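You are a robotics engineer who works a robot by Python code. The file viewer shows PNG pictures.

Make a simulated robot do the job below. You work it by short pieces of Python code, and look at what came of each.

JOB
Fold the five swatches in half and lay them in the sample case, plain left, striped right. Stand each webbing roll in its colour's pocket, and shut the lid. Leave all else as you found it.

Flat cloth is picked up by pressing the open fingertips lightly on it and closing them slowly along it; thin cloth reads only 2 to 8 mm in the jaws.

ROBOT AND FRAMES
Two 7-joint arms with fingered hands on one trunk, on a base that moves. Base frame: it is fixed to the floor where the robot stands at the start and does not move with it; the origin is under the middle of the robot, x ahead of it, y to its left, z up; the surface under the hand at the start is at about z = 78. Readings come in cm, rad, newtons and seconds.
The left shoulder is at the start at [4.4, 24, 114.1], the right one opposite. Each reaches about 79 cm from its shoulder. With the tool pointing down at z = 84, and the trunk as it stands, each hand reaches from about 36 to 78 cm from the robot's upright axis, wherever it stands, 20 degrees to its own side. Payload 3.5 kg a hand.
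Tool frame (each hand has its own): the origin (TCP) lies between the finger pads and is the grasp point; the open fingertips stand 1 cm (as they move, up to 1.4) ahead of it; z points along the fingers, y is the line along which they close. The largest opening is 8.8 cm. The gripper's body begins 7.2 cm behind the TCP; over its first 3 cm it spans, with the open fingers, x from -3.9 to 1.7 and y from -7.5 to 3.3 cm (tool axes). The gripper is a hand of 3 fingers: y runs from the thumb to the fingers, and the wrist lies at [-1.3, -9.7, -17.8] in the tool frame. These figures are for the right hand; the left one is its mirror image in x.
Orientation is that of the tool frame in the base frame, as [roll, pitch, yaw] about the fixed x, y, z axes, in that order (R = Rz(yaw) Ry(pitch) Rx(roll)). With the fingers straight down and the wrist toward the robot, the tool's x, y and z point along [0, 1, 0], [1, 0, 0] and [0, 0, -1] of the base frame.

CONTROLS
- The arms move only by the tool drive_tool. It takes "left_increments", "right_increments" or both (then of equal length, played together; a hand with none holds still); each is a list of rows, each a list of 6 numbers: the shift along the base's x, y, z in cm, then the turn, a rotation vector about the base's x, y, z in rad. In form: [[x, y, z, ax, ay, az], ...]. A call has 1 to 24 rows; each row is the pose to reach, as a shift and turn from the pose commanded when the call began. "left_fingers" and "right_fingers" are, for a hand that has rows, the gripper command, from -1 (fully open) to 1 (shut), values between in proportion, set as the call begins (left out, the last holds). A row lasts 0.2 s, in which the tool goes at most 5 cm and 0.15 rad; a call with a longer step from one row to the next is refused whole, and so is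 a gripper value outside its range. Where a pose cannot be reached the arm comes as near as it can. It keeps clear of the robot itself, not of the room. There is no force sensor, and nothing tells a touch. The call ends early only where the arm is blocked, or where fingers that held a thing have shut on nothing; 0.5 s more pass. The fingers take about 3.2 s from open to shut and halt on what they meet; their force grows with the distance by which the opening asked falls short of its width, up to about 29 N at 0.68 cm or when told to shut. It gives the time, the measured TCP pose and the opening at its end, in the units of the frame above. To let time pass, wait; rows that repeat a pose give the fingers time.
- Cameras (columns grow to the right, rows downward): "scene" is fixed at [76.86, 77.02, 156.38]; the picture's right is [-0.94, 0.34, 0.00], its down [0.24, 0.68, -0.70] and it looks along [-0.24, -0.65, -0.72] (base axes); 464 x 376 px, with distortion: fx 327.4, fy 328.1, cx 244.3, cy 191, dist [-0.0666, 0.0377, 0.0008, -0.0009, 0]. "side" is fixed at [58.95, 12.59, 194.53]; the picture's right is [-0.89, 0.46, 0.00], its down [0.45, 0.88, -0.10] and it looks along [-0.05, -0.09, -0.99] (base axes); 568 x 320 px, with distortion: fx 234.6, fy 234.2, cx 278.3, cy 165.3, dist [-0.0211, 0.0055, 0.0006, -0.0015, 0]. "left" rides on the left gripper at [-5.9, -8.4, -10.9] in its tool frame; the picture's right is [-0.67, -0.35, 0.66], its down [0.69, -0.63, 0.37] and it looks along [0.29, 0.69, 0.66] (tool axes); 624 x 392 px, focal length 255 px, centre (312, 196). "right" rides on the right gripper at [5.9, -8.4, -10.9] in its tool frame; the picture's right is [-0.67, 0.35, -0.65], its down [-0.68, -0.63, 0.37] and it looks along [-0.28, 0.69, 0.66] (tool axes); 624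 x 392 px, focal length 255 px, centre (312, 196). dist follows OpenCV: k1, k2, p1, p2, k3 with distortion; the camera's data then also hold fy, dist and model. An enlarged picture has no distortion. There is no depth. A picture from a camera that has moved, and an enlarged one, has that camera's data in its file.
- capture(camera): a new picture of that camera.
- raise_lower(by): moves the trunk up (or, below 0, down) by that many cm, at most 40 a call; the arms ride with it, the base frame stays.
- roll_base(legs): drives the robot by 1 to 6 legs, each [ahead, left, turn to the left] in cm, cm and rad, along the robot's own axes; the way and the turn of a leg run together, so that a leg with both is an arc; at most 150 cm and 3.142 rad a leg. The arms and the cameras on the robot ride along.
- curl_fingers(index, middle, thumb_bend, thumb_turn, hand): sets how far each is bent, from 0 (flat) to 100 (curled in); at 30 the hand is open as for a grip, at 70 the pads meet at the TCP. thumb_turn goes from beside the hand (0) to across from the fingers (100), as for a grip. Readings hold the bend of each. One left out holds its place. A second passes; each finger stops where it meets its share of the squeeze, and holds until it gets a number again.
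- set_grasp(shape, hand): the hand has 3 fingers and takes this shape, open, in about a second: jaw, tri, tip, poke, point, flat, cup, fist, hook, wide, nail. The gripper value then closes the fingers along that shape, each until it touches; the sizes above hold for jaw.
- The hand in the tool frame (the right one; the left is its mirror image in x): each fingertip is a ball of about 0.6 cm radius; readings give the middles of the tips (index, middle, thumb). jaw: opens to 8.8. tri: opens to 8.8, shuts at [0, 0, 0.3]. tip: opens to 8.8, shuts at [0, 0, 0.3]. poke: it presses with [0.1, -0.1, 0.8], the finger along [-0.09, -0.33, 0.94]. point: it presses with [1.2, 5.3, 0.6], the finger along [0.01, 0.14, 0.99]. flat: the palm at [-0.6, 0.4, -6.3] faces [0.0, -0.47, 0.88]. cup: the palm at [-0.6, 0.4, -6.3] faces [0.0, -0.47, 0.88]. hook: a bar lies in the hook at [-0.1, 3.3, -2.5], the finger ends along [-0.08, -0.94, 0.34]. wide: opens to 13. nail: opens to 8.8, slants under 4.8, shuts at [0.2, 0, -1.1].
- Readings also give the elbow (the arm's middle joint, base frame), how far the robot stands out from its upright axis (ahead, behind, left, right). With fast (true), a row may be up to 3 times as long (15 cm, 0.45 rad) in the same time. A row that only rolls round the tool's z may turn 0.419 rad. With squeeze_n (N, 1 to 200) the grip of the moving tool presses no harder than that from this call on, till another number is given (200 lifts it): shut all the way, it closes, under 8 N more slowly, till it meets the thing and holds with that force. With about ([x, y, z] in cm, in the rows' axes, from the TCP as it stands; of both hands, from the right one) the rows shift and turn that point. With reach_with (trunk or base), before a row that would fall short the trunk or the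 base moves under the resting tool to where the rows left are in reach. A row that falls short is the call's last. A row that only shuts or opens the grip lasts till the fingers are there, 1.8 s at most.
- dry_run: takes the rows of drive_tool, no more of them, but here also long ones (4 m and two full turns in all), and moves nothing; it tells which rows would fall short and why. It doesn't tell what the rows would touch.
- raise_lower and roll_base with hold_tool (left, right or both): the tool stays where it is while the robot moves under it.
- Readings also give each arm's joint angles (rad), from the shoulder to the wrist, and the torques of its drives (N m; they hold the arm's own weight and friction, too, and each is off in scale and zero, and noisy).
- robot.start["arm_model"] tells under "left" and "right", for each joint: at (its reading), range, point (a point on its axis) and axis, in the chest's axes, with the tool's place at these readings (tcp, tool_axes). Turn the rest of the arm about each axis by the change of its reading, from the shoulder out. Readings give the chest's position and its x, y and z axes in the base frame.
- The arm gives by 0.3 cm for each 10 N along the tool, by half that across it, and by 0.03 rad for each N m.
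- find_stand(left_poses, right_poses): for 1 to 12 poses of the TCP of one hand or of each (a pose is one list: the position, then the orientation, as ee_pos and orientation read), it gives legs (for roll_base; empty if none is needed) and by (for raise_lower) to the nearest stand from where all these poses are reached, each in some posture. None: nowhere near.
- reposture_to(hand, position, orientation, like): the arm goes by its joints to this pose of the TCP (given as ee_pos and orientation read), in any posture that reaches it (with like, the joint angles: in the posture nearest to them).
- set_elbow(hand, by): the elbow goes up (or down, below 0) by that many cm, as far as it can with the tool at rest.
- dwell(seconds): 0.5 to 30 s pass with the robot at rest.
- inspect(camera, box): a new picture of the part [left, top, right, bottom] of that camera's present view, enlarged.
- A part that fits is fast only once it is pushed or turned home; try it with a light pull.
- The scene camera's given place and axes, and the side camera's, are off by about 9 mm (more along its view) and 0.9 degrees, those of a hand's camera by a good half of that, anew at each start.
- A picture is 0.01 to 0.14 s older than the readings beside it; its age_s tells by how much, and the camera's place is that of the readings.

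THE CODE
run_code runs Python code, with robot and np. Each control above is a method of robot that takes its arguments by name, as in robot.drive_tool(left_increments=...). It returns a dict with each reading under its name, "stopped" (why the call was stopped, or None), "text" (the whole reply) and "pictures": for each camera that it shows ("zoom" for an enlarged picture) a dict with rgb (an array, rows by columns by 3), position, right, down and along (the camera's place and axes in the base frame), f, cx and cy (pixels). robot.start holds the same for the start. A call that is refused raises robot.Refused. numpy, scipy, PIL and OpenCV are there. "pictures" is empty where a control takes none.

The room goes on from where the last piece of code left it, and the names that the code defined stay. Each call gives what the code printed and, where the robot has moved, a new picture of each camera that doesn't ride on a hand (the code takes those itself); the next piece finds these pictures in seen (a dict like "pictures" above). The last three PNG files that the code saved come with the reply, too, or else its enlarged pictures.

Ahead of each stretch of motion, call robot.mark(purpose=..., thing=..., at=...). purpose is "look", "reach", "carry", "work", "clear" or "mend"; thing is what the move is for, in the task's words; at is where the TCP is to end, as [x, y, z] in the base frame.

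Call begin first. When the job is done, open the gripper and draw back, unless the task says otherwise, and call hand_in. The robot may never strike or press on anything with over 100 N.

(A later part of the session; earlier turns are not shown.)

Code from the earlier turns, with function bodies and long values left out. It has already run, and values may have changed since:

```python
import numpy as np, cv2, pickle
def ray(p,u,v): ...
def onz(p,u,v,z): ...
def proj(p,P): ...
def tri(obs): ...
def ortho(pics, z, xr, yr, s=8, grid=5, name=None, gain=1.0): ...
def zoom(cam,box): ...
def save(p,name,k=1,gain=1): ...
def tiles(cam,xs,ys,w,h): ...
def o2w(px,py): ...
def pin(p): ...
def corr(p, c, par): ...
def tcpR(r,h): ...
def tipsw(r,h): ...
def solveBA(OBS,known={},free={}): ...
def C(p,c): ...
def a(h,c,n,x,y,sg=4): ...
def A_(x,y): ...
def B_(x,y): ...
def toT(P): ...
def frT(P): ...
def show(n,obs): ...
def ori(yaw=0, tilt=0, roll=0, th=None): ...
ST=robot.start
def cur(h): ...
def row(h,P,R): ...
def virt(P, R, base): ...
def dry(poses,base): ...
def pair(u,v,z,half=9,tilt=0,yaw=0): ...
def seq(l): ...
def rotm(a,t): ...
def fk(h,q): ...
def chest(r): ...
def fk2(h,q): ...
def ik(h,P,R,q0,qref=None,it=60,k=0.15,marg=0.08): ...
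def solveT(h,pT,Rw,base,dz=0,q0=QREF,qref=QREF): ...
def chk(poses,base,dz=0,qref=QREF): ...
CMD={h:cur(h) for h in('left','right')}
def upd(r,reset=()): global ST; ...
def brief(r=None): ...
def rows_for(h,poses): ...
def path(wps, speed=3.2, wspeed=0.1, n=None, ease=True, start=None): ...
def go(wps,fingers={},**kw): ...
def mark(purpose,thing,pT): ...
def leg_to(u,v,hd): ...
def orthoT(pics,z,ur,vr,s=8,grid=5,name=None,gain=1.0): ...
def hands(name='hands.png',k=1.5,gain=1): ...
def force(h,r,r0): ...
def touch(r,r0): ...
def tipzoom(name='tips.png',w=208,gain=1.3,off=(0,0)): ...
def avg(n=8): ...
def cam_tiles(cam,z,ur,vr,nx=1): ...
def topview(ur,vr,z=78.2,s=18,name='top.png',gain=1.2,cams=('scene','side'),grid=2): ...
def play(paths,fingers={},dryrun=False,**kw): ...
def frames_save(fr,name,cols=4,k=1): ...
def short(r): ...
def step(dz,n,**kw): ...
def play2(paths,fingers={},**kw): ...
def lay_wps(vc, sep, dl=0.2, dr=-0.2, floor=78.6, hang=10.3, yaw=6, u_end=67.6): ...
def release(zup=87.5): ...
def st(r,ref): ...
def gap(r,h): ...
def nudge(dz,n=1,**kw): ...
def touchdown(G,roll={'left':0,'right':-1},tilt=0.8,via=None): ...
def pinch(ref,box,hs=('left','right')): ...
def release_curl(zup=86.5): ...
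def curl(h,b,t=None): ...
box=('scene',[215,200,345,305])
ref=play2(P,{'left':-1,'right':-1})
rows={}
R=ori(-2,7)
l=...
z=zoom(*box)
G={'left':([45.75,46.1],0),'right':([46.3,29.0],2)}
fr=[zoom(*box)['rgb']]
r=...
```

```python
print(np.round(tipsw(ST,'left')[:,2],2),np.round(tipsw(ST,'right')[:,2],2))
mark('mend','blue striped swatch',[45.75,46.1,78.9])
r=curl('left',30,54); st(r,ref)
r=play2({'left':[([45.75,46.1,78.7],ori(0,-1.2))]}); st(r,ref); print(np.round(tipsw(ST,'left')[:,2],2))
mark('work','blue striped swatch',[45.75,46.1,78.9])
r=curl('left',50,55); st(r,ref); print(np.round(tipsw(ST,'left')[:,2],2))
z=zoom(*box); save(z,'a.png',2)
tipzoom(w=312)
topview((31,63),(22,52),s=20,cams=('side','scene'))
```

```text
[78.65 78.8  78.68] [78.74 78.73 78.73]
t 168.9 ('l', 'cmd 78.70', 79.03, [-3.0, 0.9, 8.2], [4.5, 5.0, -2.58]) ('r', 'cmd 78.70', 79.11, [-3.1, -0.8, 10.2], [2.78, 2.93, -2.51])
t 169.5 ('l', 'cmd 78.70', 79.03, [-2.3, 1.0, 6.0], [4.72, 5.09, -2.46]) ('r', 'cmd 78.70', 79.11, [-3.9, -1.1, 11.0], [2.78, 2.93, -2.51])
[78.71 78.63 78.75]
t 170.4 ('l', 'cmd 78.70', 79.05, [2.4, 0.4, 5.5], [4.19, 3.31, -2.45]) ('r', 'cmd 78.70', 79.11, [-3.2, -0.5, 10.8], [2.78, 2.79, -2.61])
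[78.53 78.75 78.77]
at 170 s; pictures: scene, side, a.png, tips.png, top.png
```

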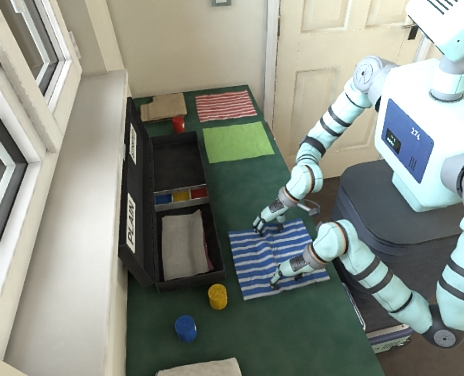

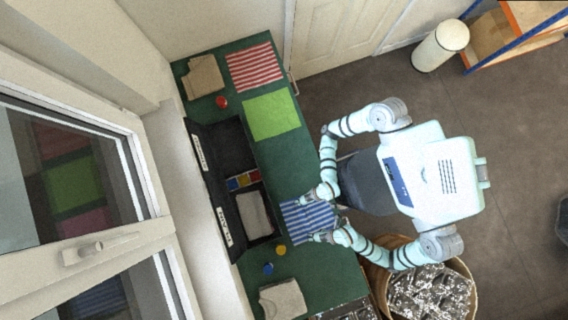

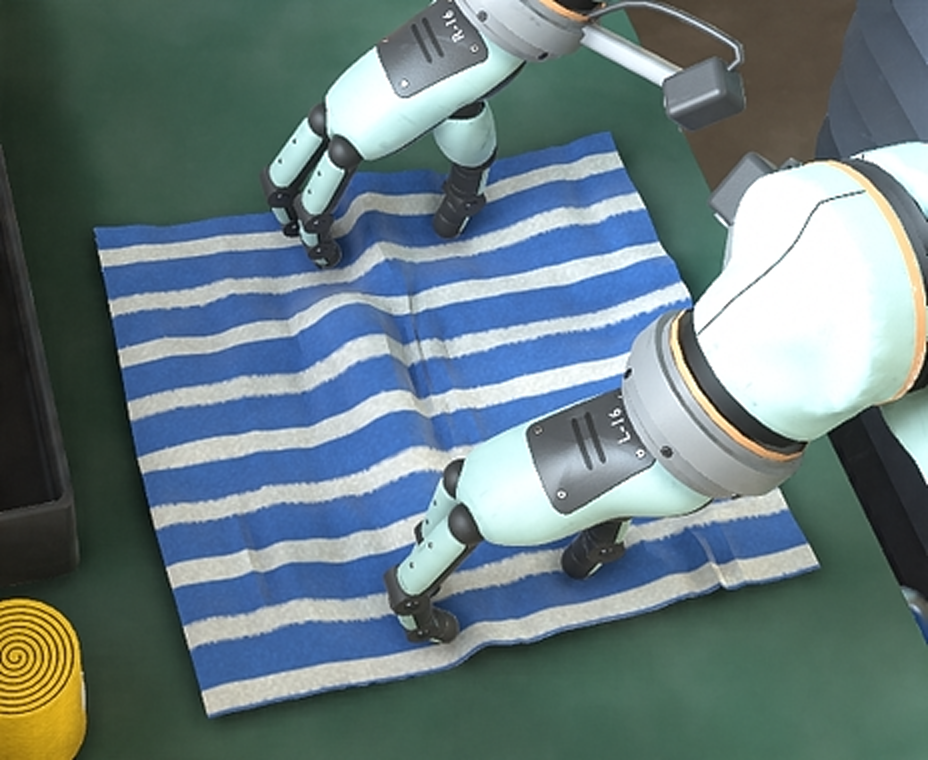

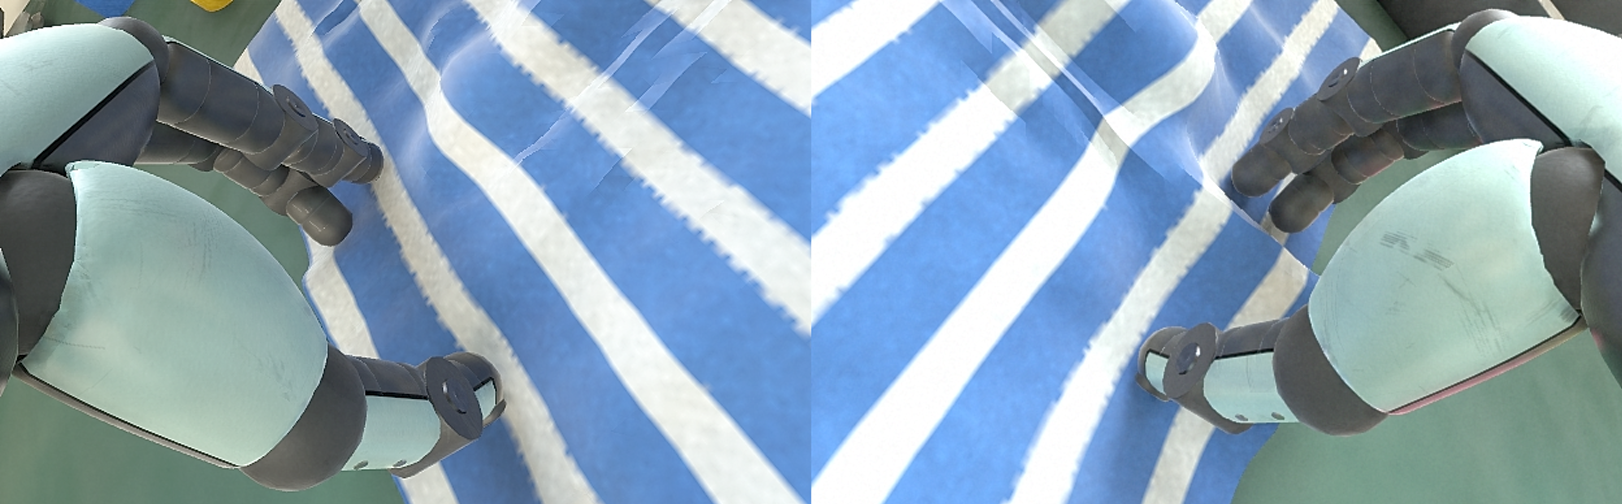

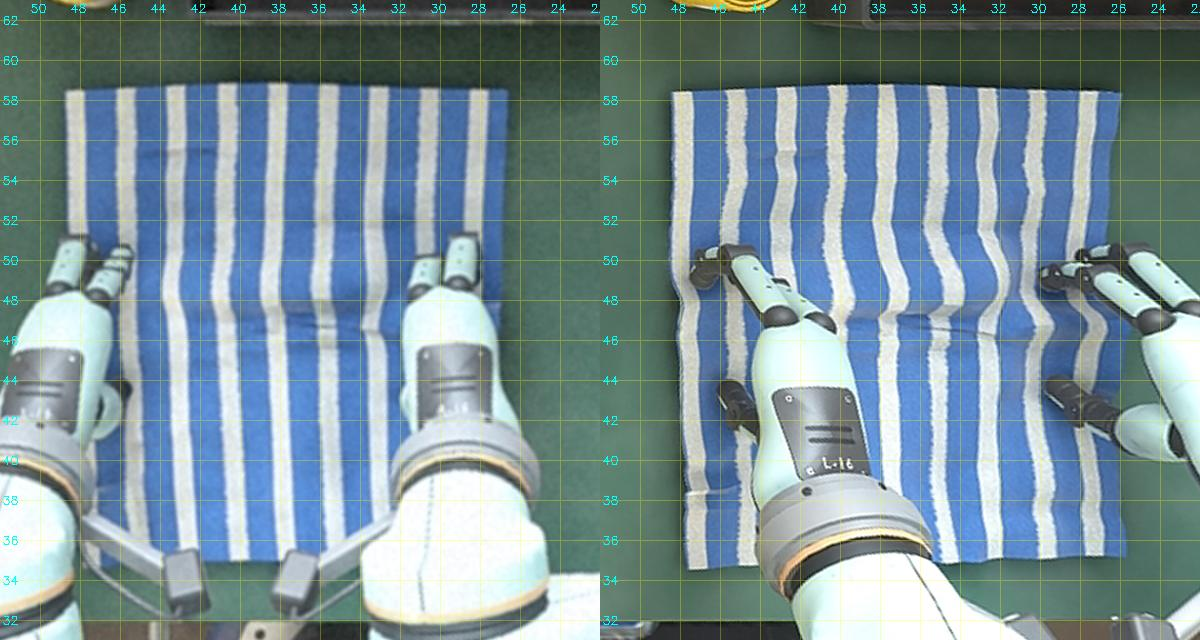

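```python
R=ori(0,6); z=79.12
l=[([45.75,46.1,78.92],ori(0,2.5)),([45.75,46.1,z],R)]+[([45.75+3.0*(i+1)/7,46.1,z],R) for i in range(7)]
r=play2({'left':l}); st(r,ref); print(np.round(tipsw(ST,'left')[:,2],2))
z=zoom(*box); save(z,'a.png',2)
tipzoom(w=312)
topview((31,63),(22,52),s=20,cams=('side','scene'))
```

```text
t 172.5 ('l', 'cmd 79.12', 79.32, [-4.2, 0.2, 2.9], [3.98, 2.78, -2.8]) ('r', 'cmd 78.70', 79.11, [-3.0, -0.8, 9.7], [2.78, 2.79, -2.41])
[79.25 79.3  78.81]
at 173 s; pictures: scene, side, a.png, tips.png, top.png
```

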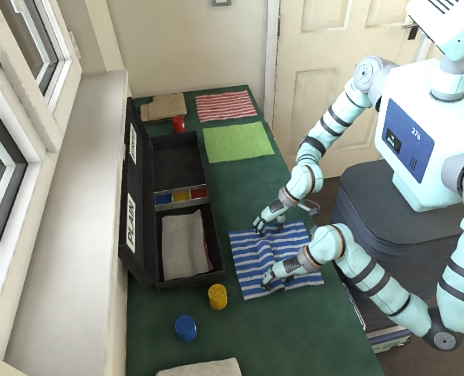

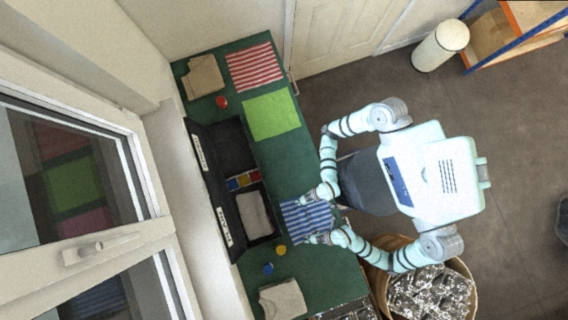

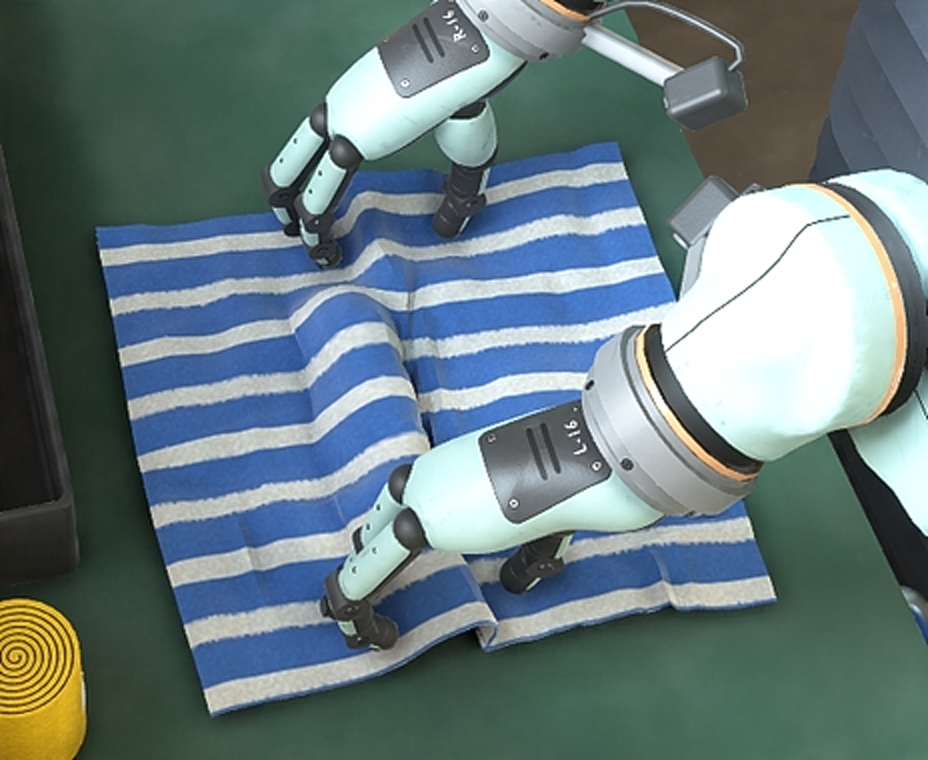

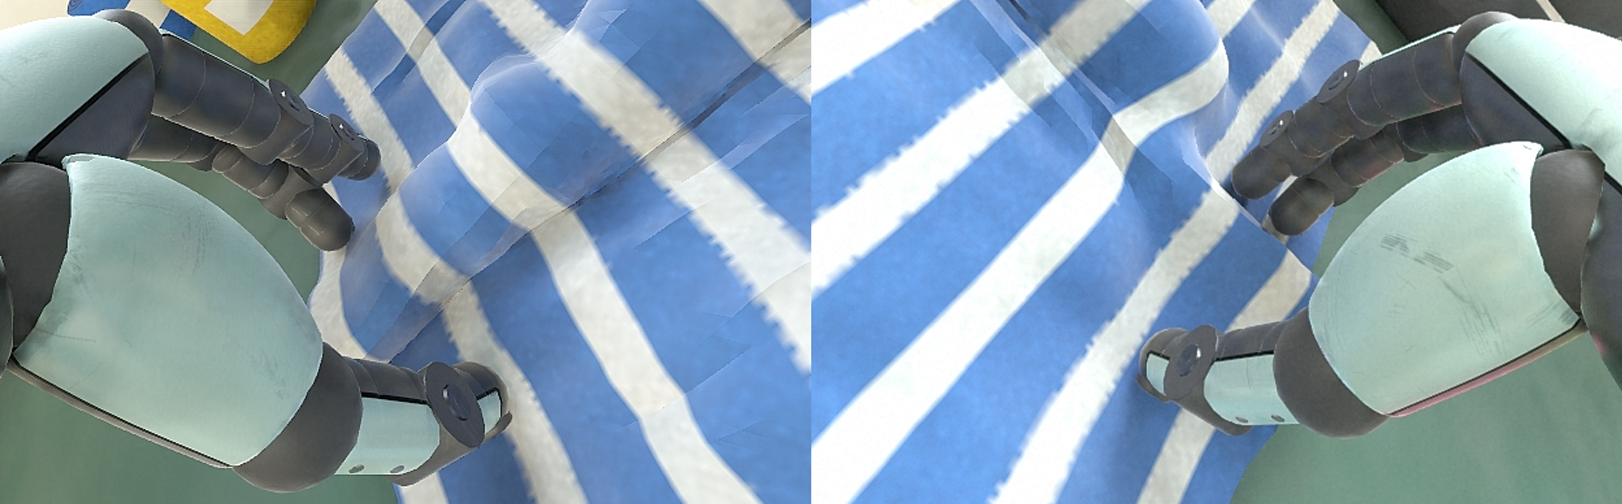

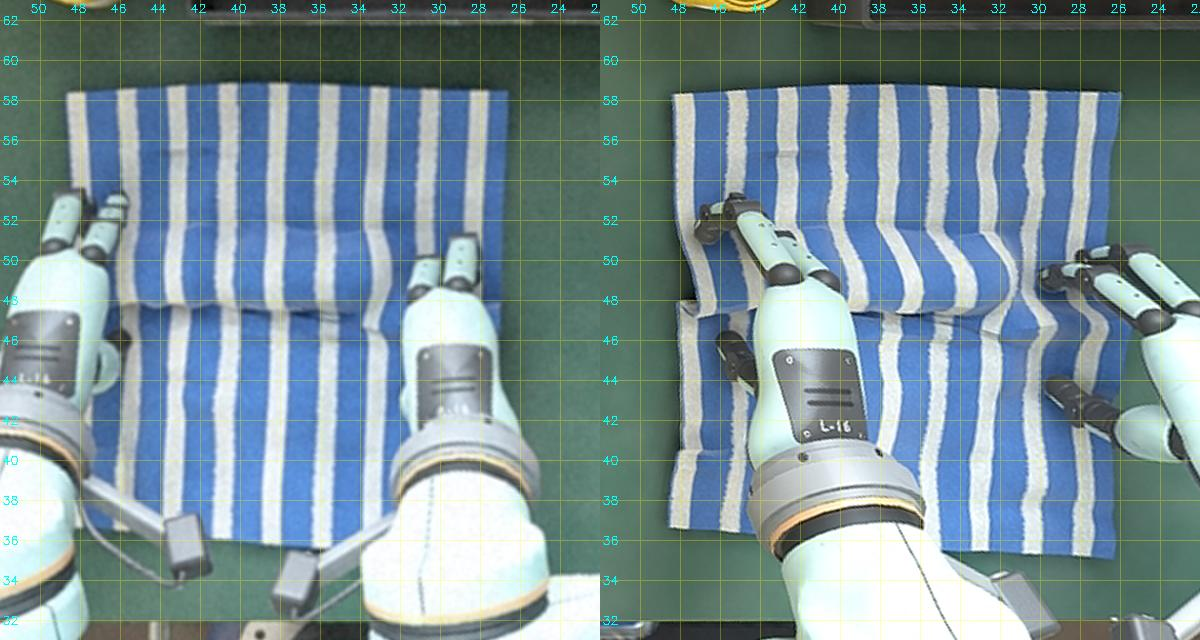

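```python
r=play2({'left':[([48.85,46.1,79.0],ori(0,3.5)),([48.95,46.1,78.95],ori(0,1.5))],'right':[([46.3,29.0,78.85],ori(2,0.8)),([46.3,29.0,78.97],ori(2,0.8))]},squeeze_n=12); st(r,ref)
fr=[]
r=curl('left',60,70); st(r,ref); fr.append(zoom(*box)['rgb'])
r=curl('right',60,70); st(r,ref); fr.append(zoom(*box)['rgb'])
frames_save(fr,'movie.png',2,1.5)
tipzoom(w=260)
topview((31,63),(22,52),s=20,cams=('side','scene'))
```

```text
t 173.5 ('l', 'cmd 78.95', 79.09, [-4.1, 0.6, 2.3], [4.11, 2.78, -2.79]) ('r', 'cmd 78.97', 79.13, [-3.2, -0.9, 5.6], [2.78, 2.79, -2.41])
t 174.8 ('l', 'cmd 78.95', 79.23, [-7.2, 1.1, 6.8], [2.49, 1.85, -2.0]) ('r', 'cmd 78.97', 79.13, [-2.9, -1.0, 5.5], [2.78, 2.79, -2.41])
t 176.1 ('l', 'cmd 78.95', 79.13, [-3.1, 0.8, 0.9], [1.75, 1.71, -1.1]) ('r', 'cmd 78.97', 79.24, [-7.3, -0.5, 8.9], [1.69, 1.67, -1.94])
at 176 s; pictures: scene, side, movie.png, tips.png, top.png
```

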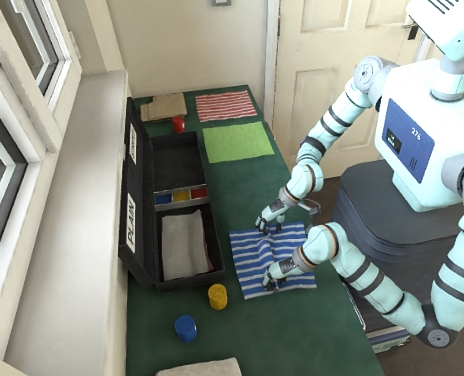

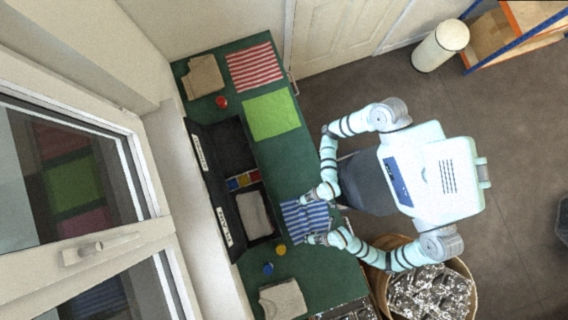

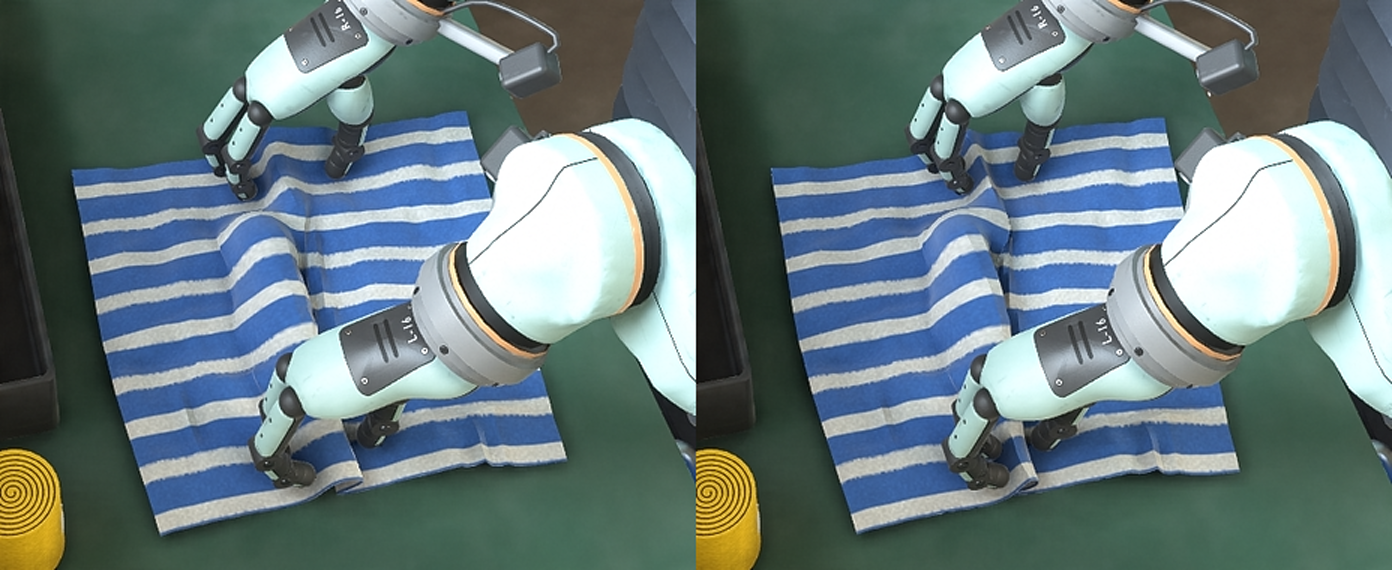

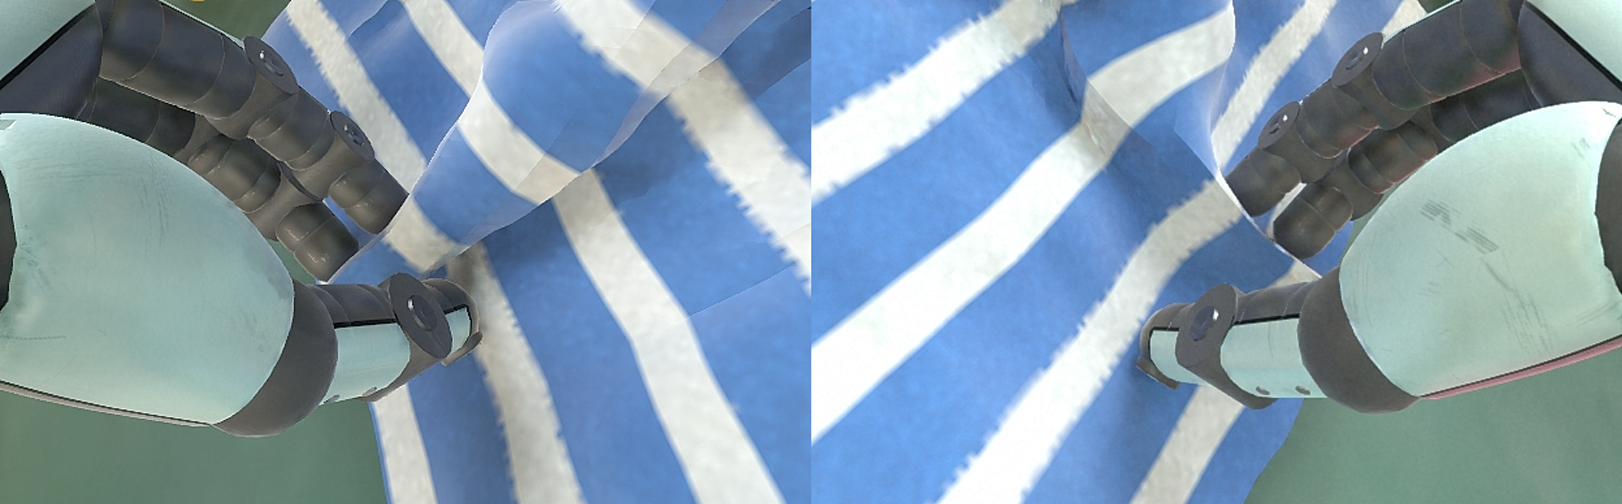

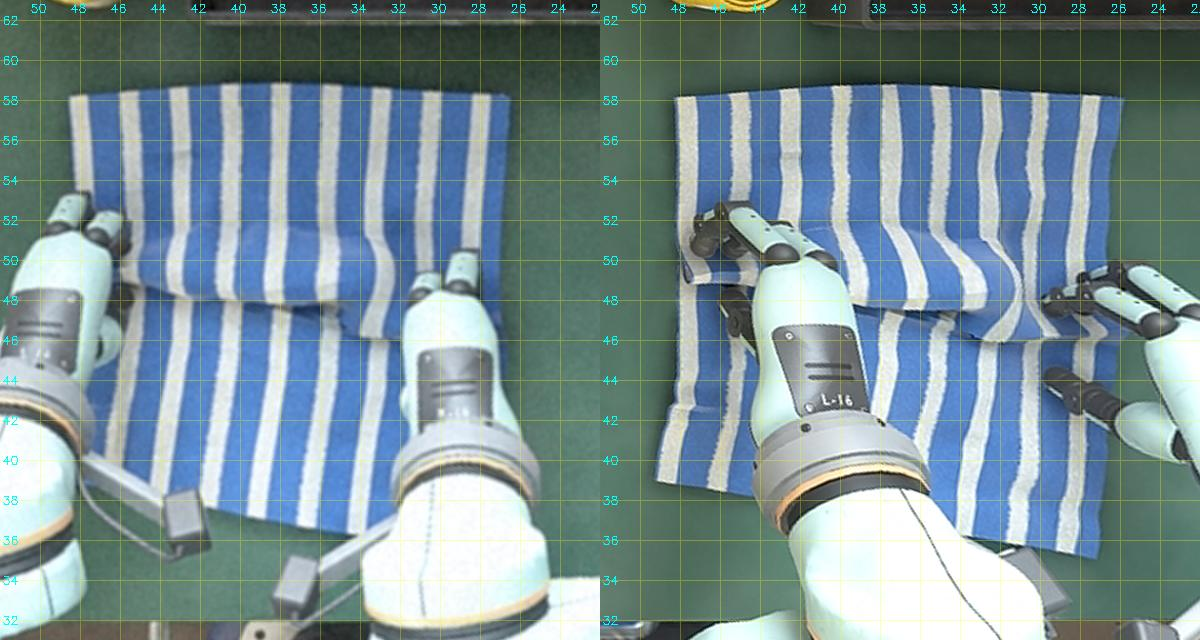

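```python
R=ori(2,3)
r=play2({'right':[([46.3,29.0,79.12],R)]+[([46.3+1.6*(i+1)/4,29.0,79.14],R) for i in range(4)]+[([47.9,29.0,79.08],ori(2,1))]}); st(r,ref)
r=curl('right',73,73); st(r,ref)
r=curl('left',73,73); st(r,ref); print(r['left_fingertips'],r['right_fingertips'])
z=zoom(*box); save(z,'a.png',2)
tipzoom(w=260)
topview((31,63),(22,52),s=20,cams=('side','scene'))
```

```text
t 177.7 ('l', 'cmd 78.95', 79.11, [-2.2, 0.3, 0.6], [1.75, 1.71, -0.94]) ('r', 'cmd 79.08', 79.18, [-3.2, -0.4, 1.6], [1.69, 1.67, -1.08])
t 178.6 ('l', 'cmd 78.95', 79.11, [-3.1, 0.6, 1.9], [1.75, 1.71, -1.0]) ('r', 'cmd 79.08', 79.1, [-1.6, -0.5, -0.1], [0.68, 0.3, -0.54])
t 179.9 ('l', 'cmd 78.95', 79.04, [-2.2, 0.7, 0.3], [0.67, 0.24, -0.49]) ('r', 'cmd 79.08', 79.11, [-1.5, -0.4, 0.4], [0.58, 0.14, -0.61])
[[-0.45, 0.67, 0.17], [0.85, 0.24, -0.11], [-0.74, -0.49, 0.17]] [[0.5, 0.58, 0.32], [-0.93, 0.14, -0.03], [0.7, -0.61, 0.26]]
at 180 s; pictures: scene, side, a.png, tips.png, top.png
```

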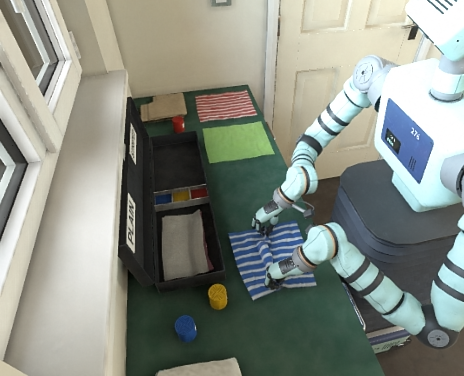

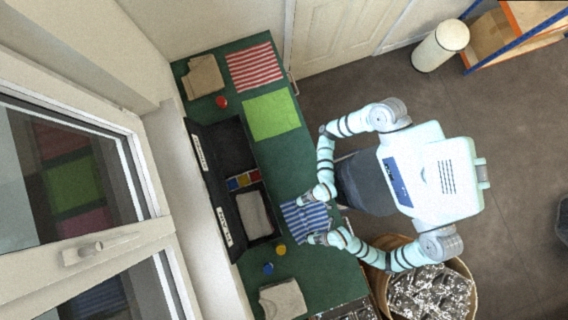

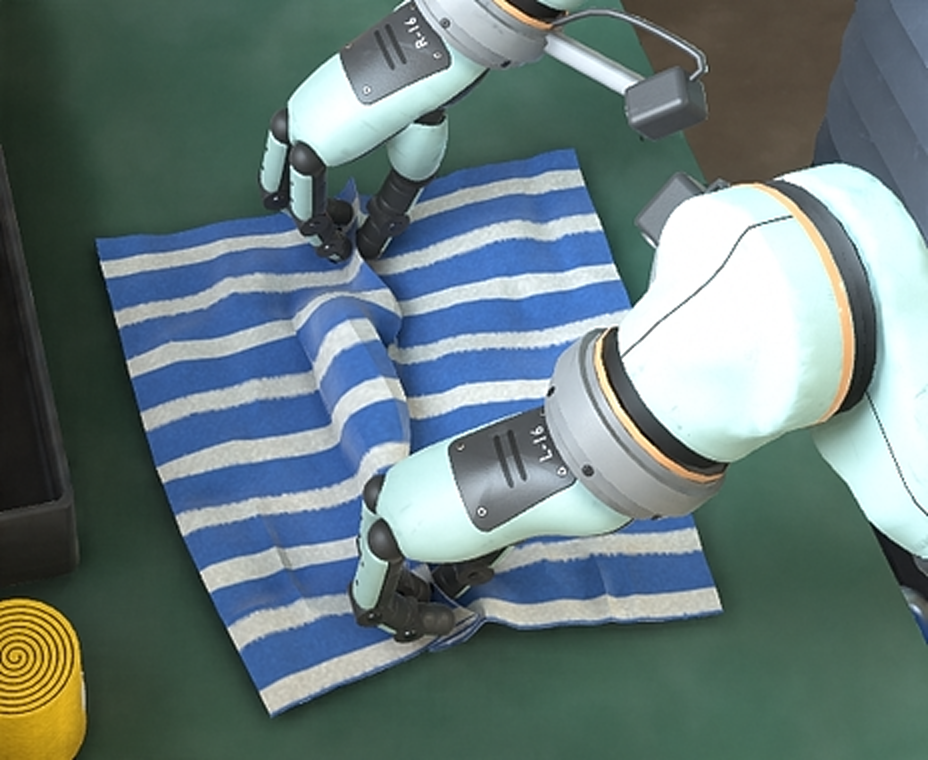

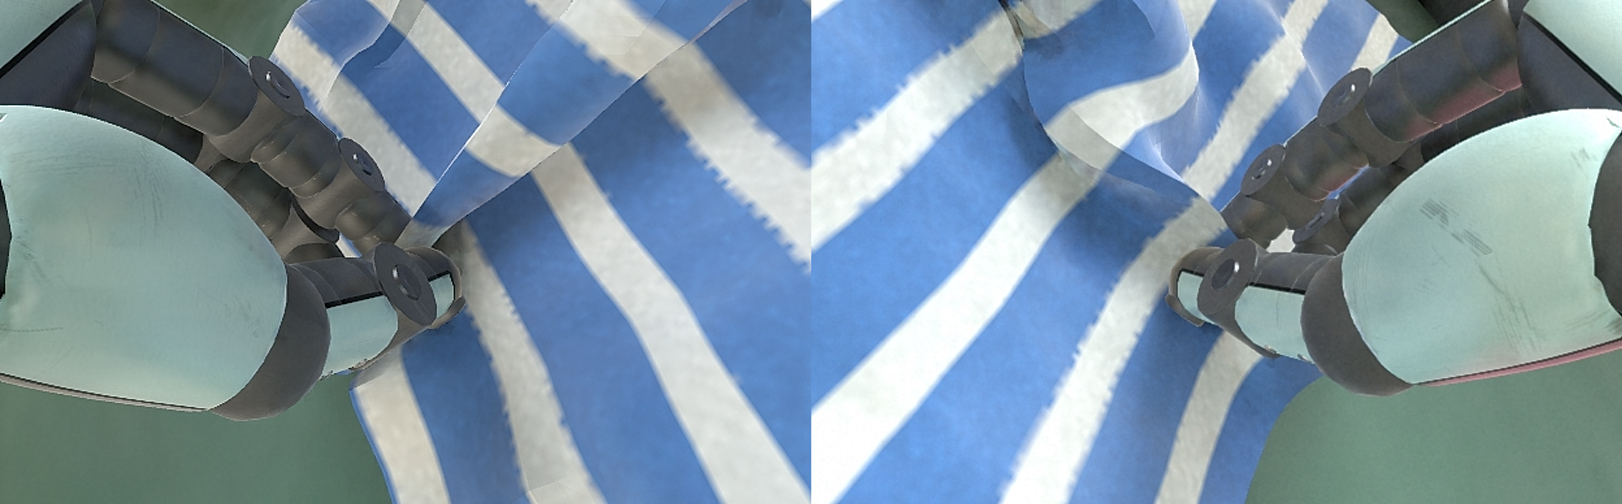

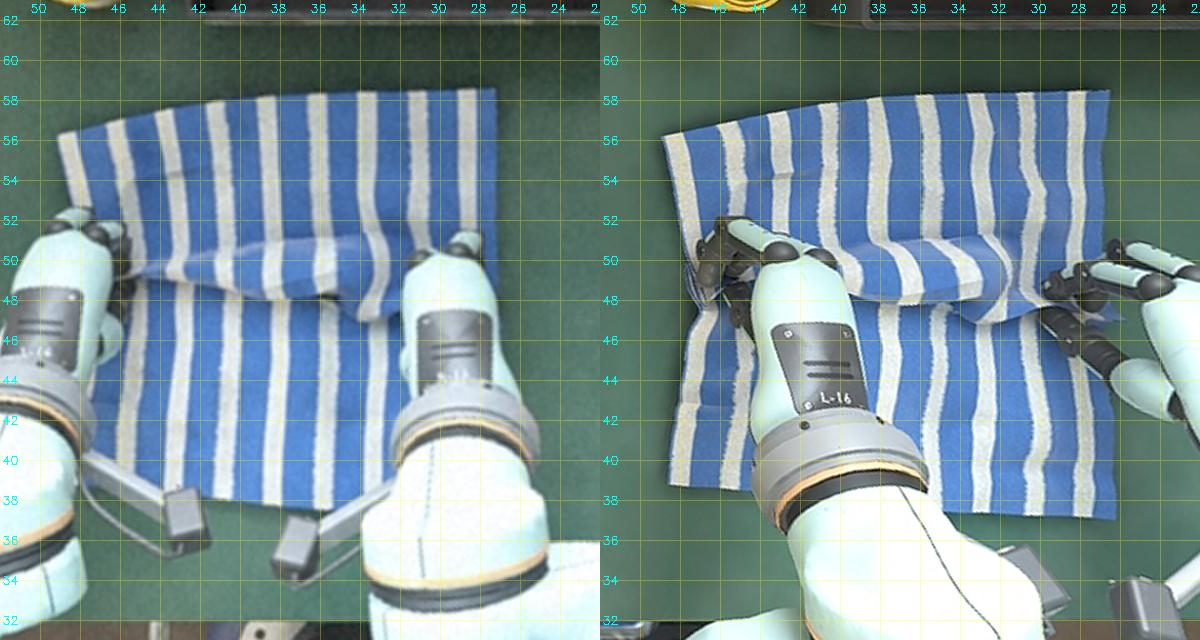

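```python
mark('mend','blue striped swatch',[48.95,46.1,79.0])
r=play2({'left':[([48.95,46.1,78.95],ori(0,-2.0))]},squeeze_n=200); st(r,ref)
r=upd(robot.curl_fingers(index=45,middle=45,hand='left')); st(r,ref); print(np.round(tipsw(ST,'left')[:,2],2))
z=zoom(*box); save(z,'a.png',2)
tipzoom(w=260)
topview((31,63),(22,52),s=20,cams=('side','scene'))
```

```text
t 180.7 ('l', 'cmd 78.95', 79.01, [-1.8, 0.2, 0.8], [0.52, 0.13, -0.73]) ('r', 'cmd 79.08', 79.11, [-1.9, -0.5, 1.4], [0.58, 0.07, -0.61])
t 181.8 ('l', 'cmd 78.95', 79.09, [-4.8, 0.8, 3.0], [2.92, 3.09, -0.26]) ('r', 'cmd 79.08', 79.1, [-1.1, -0.1, -0.5], [0.58, 0.07, -0.61])
[78.68 78.66 78.94]
at 182 s; pictures: scene, side, a.png, tips.png, top.png
```

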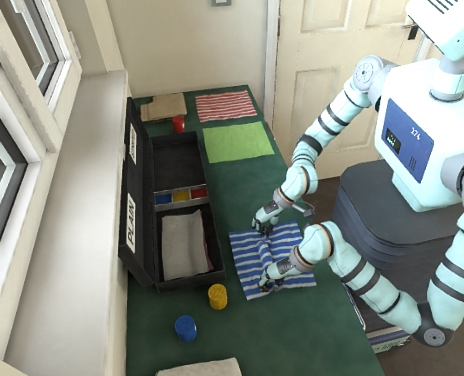

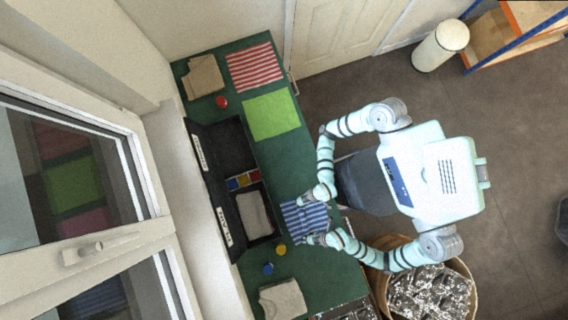

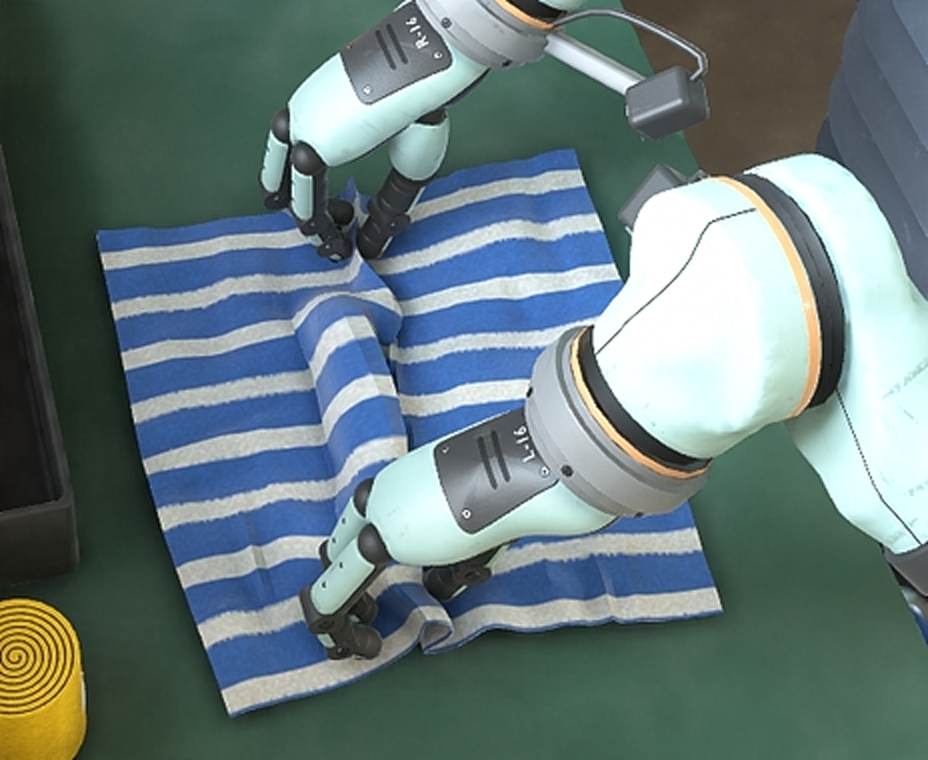

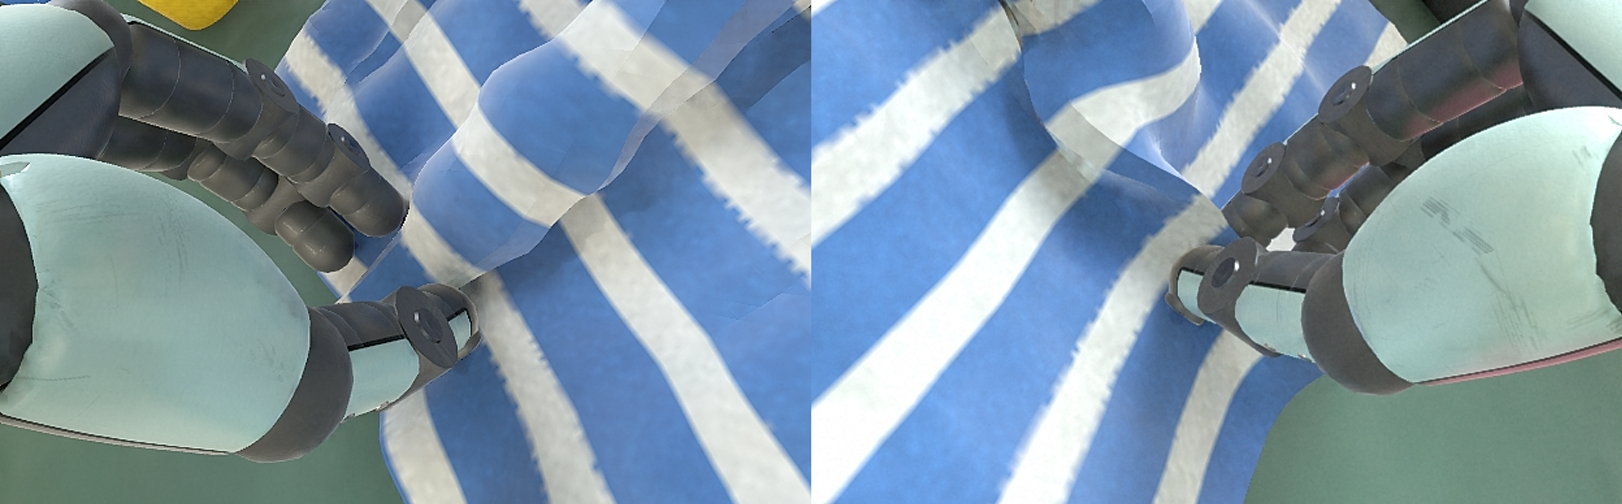

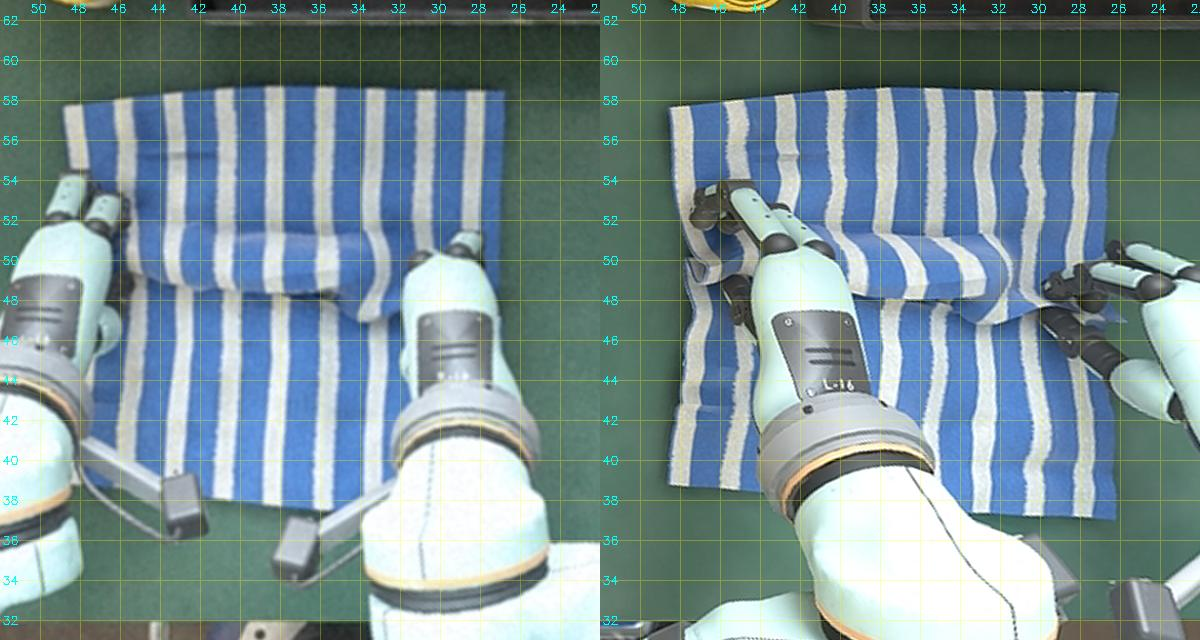

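```python
r=upd(robot.curl_fingers(index=40,middle=40,thumb_bend=50,thumb_turn=97,hand='left')); st(r,ref)
R=ori(0,-5); z=79.1
l=[([48.95,46.1,z],R)]+[([48.95+2.2*(i+1)/5,46.1,z],R) for i in range(5)]+[([51.15,46.1,z],R),([51.15,46.1,79.6],ori(0,-2)),([50.4,46.1,79.55],ori(0,1)),([49.8,46.1,79.2],ori(0,2))]
r=play2({'left':l},squeeze_n=12); st(r,ref); print(r['left_fingertips'])
z=zoom(*box); save(z,'a.png',2)
tipzoom(w=260)
topview((31,63),(22,52),s=20,cams=('side','scene'))
```

```text
t 182.7 ('l', 'cmd 78.95', 79.11, [-3.1, 0.8, 3.4], [3.8, 3.55, -2.94]) ('r', 'cmd 79.08', 79.11, [-1.0, -0.1, -0.0], [0.58, 0.07, -0.61])
t 185.0 ('l', 'cmd 79.20', 79.33, [-1.9, 0.7, -0.9], [3.93, 3.92, -2.94]) ('r', 'cmd 79.08', 79.1, [-1.5, -0.4, -0.4], [0.58, 0.07, -0.53])
[[-0.58, 3.93, 0.43], [0.87, 3.92, 0.29], [-0.43, -2.94, 0.29]]
at 185 s; pictures: scene, side, a.png, tips.png, top.png
```

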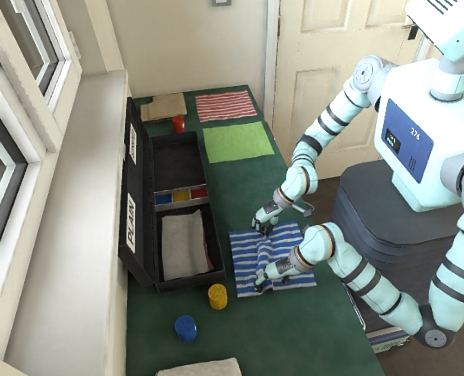

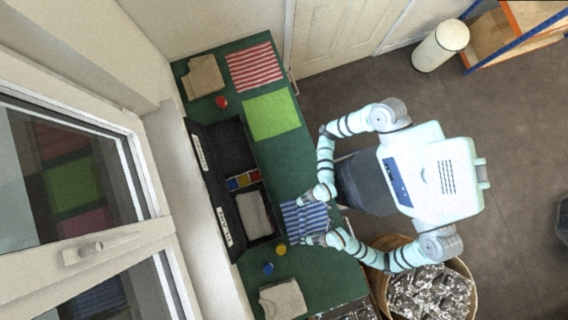

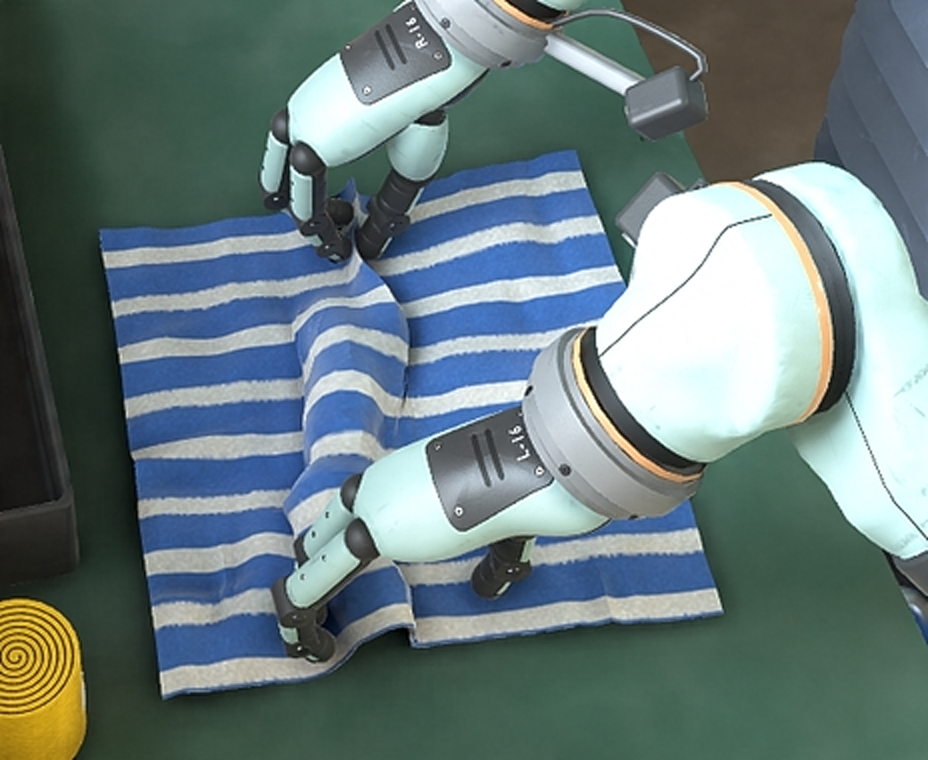

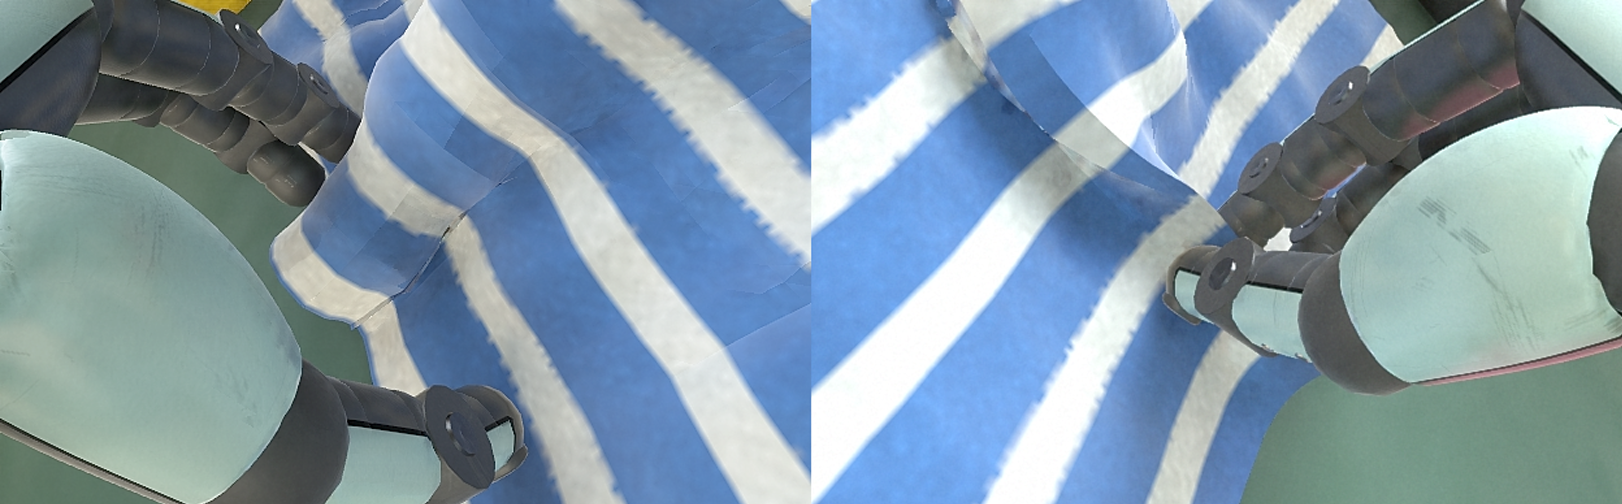

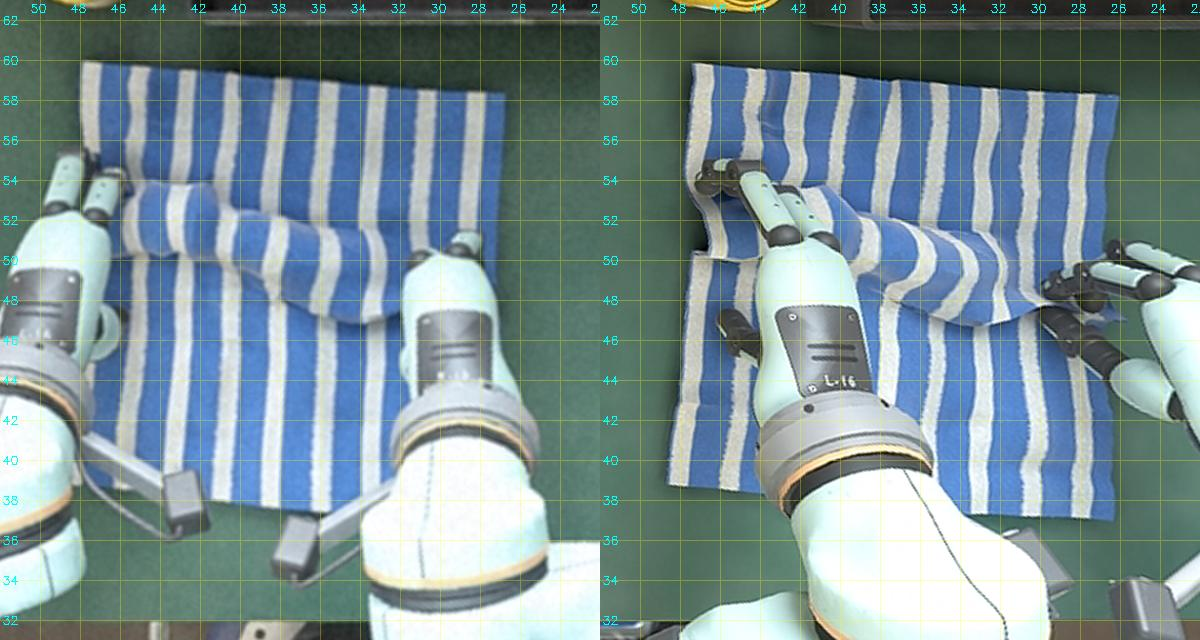

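```python
mark('mend','blue striped swatch',[44.8,45.8,80])
R=ori(0,7); z=79.05
l=[([49.6,46.0,79.15],ori(0,4.5)),([49.5,46.0,z],R),([49.5,46.0,z],R)]+[([49.5-3.9*(i+1)/6,46.0,z],R) for i in range(6)]+[([45.6,46.0,z],R),([45.6,46.0,80.2],R),([45.2,45.9,80.7],ori(0,2)),([44.8,45.8,80.7],ori(0,-2))]
r=play2({'left':l}); st(r,ref)
r=upd(robot.curl_fingers(index=28,middle=28,thumb_bend=52,thumb_turn=97,hand='left')); print(r['left_fingertips'])
z=zoom(*box); save(z,'a.png',2)
topview((31,63),(22,52),s=20,cams=('side','scene'))
```

```text
t 188.1 ('l', 'cmd 80.70', 80.75, [-1.2, 1.4, 0.7], [3.93, 3.92, -2.94]) ('r', 'cmd 79.08', 79.1, [-1.7, -0.5, 0.2], [0.58, 0.07, -0.53])
[[-0.47, 4.68, 0.29], [0.89, 5.31, 0.35], [-0.32, -2.63, 0.24]]
at 189 s; pictures: scene, side, a.png, top.png
```

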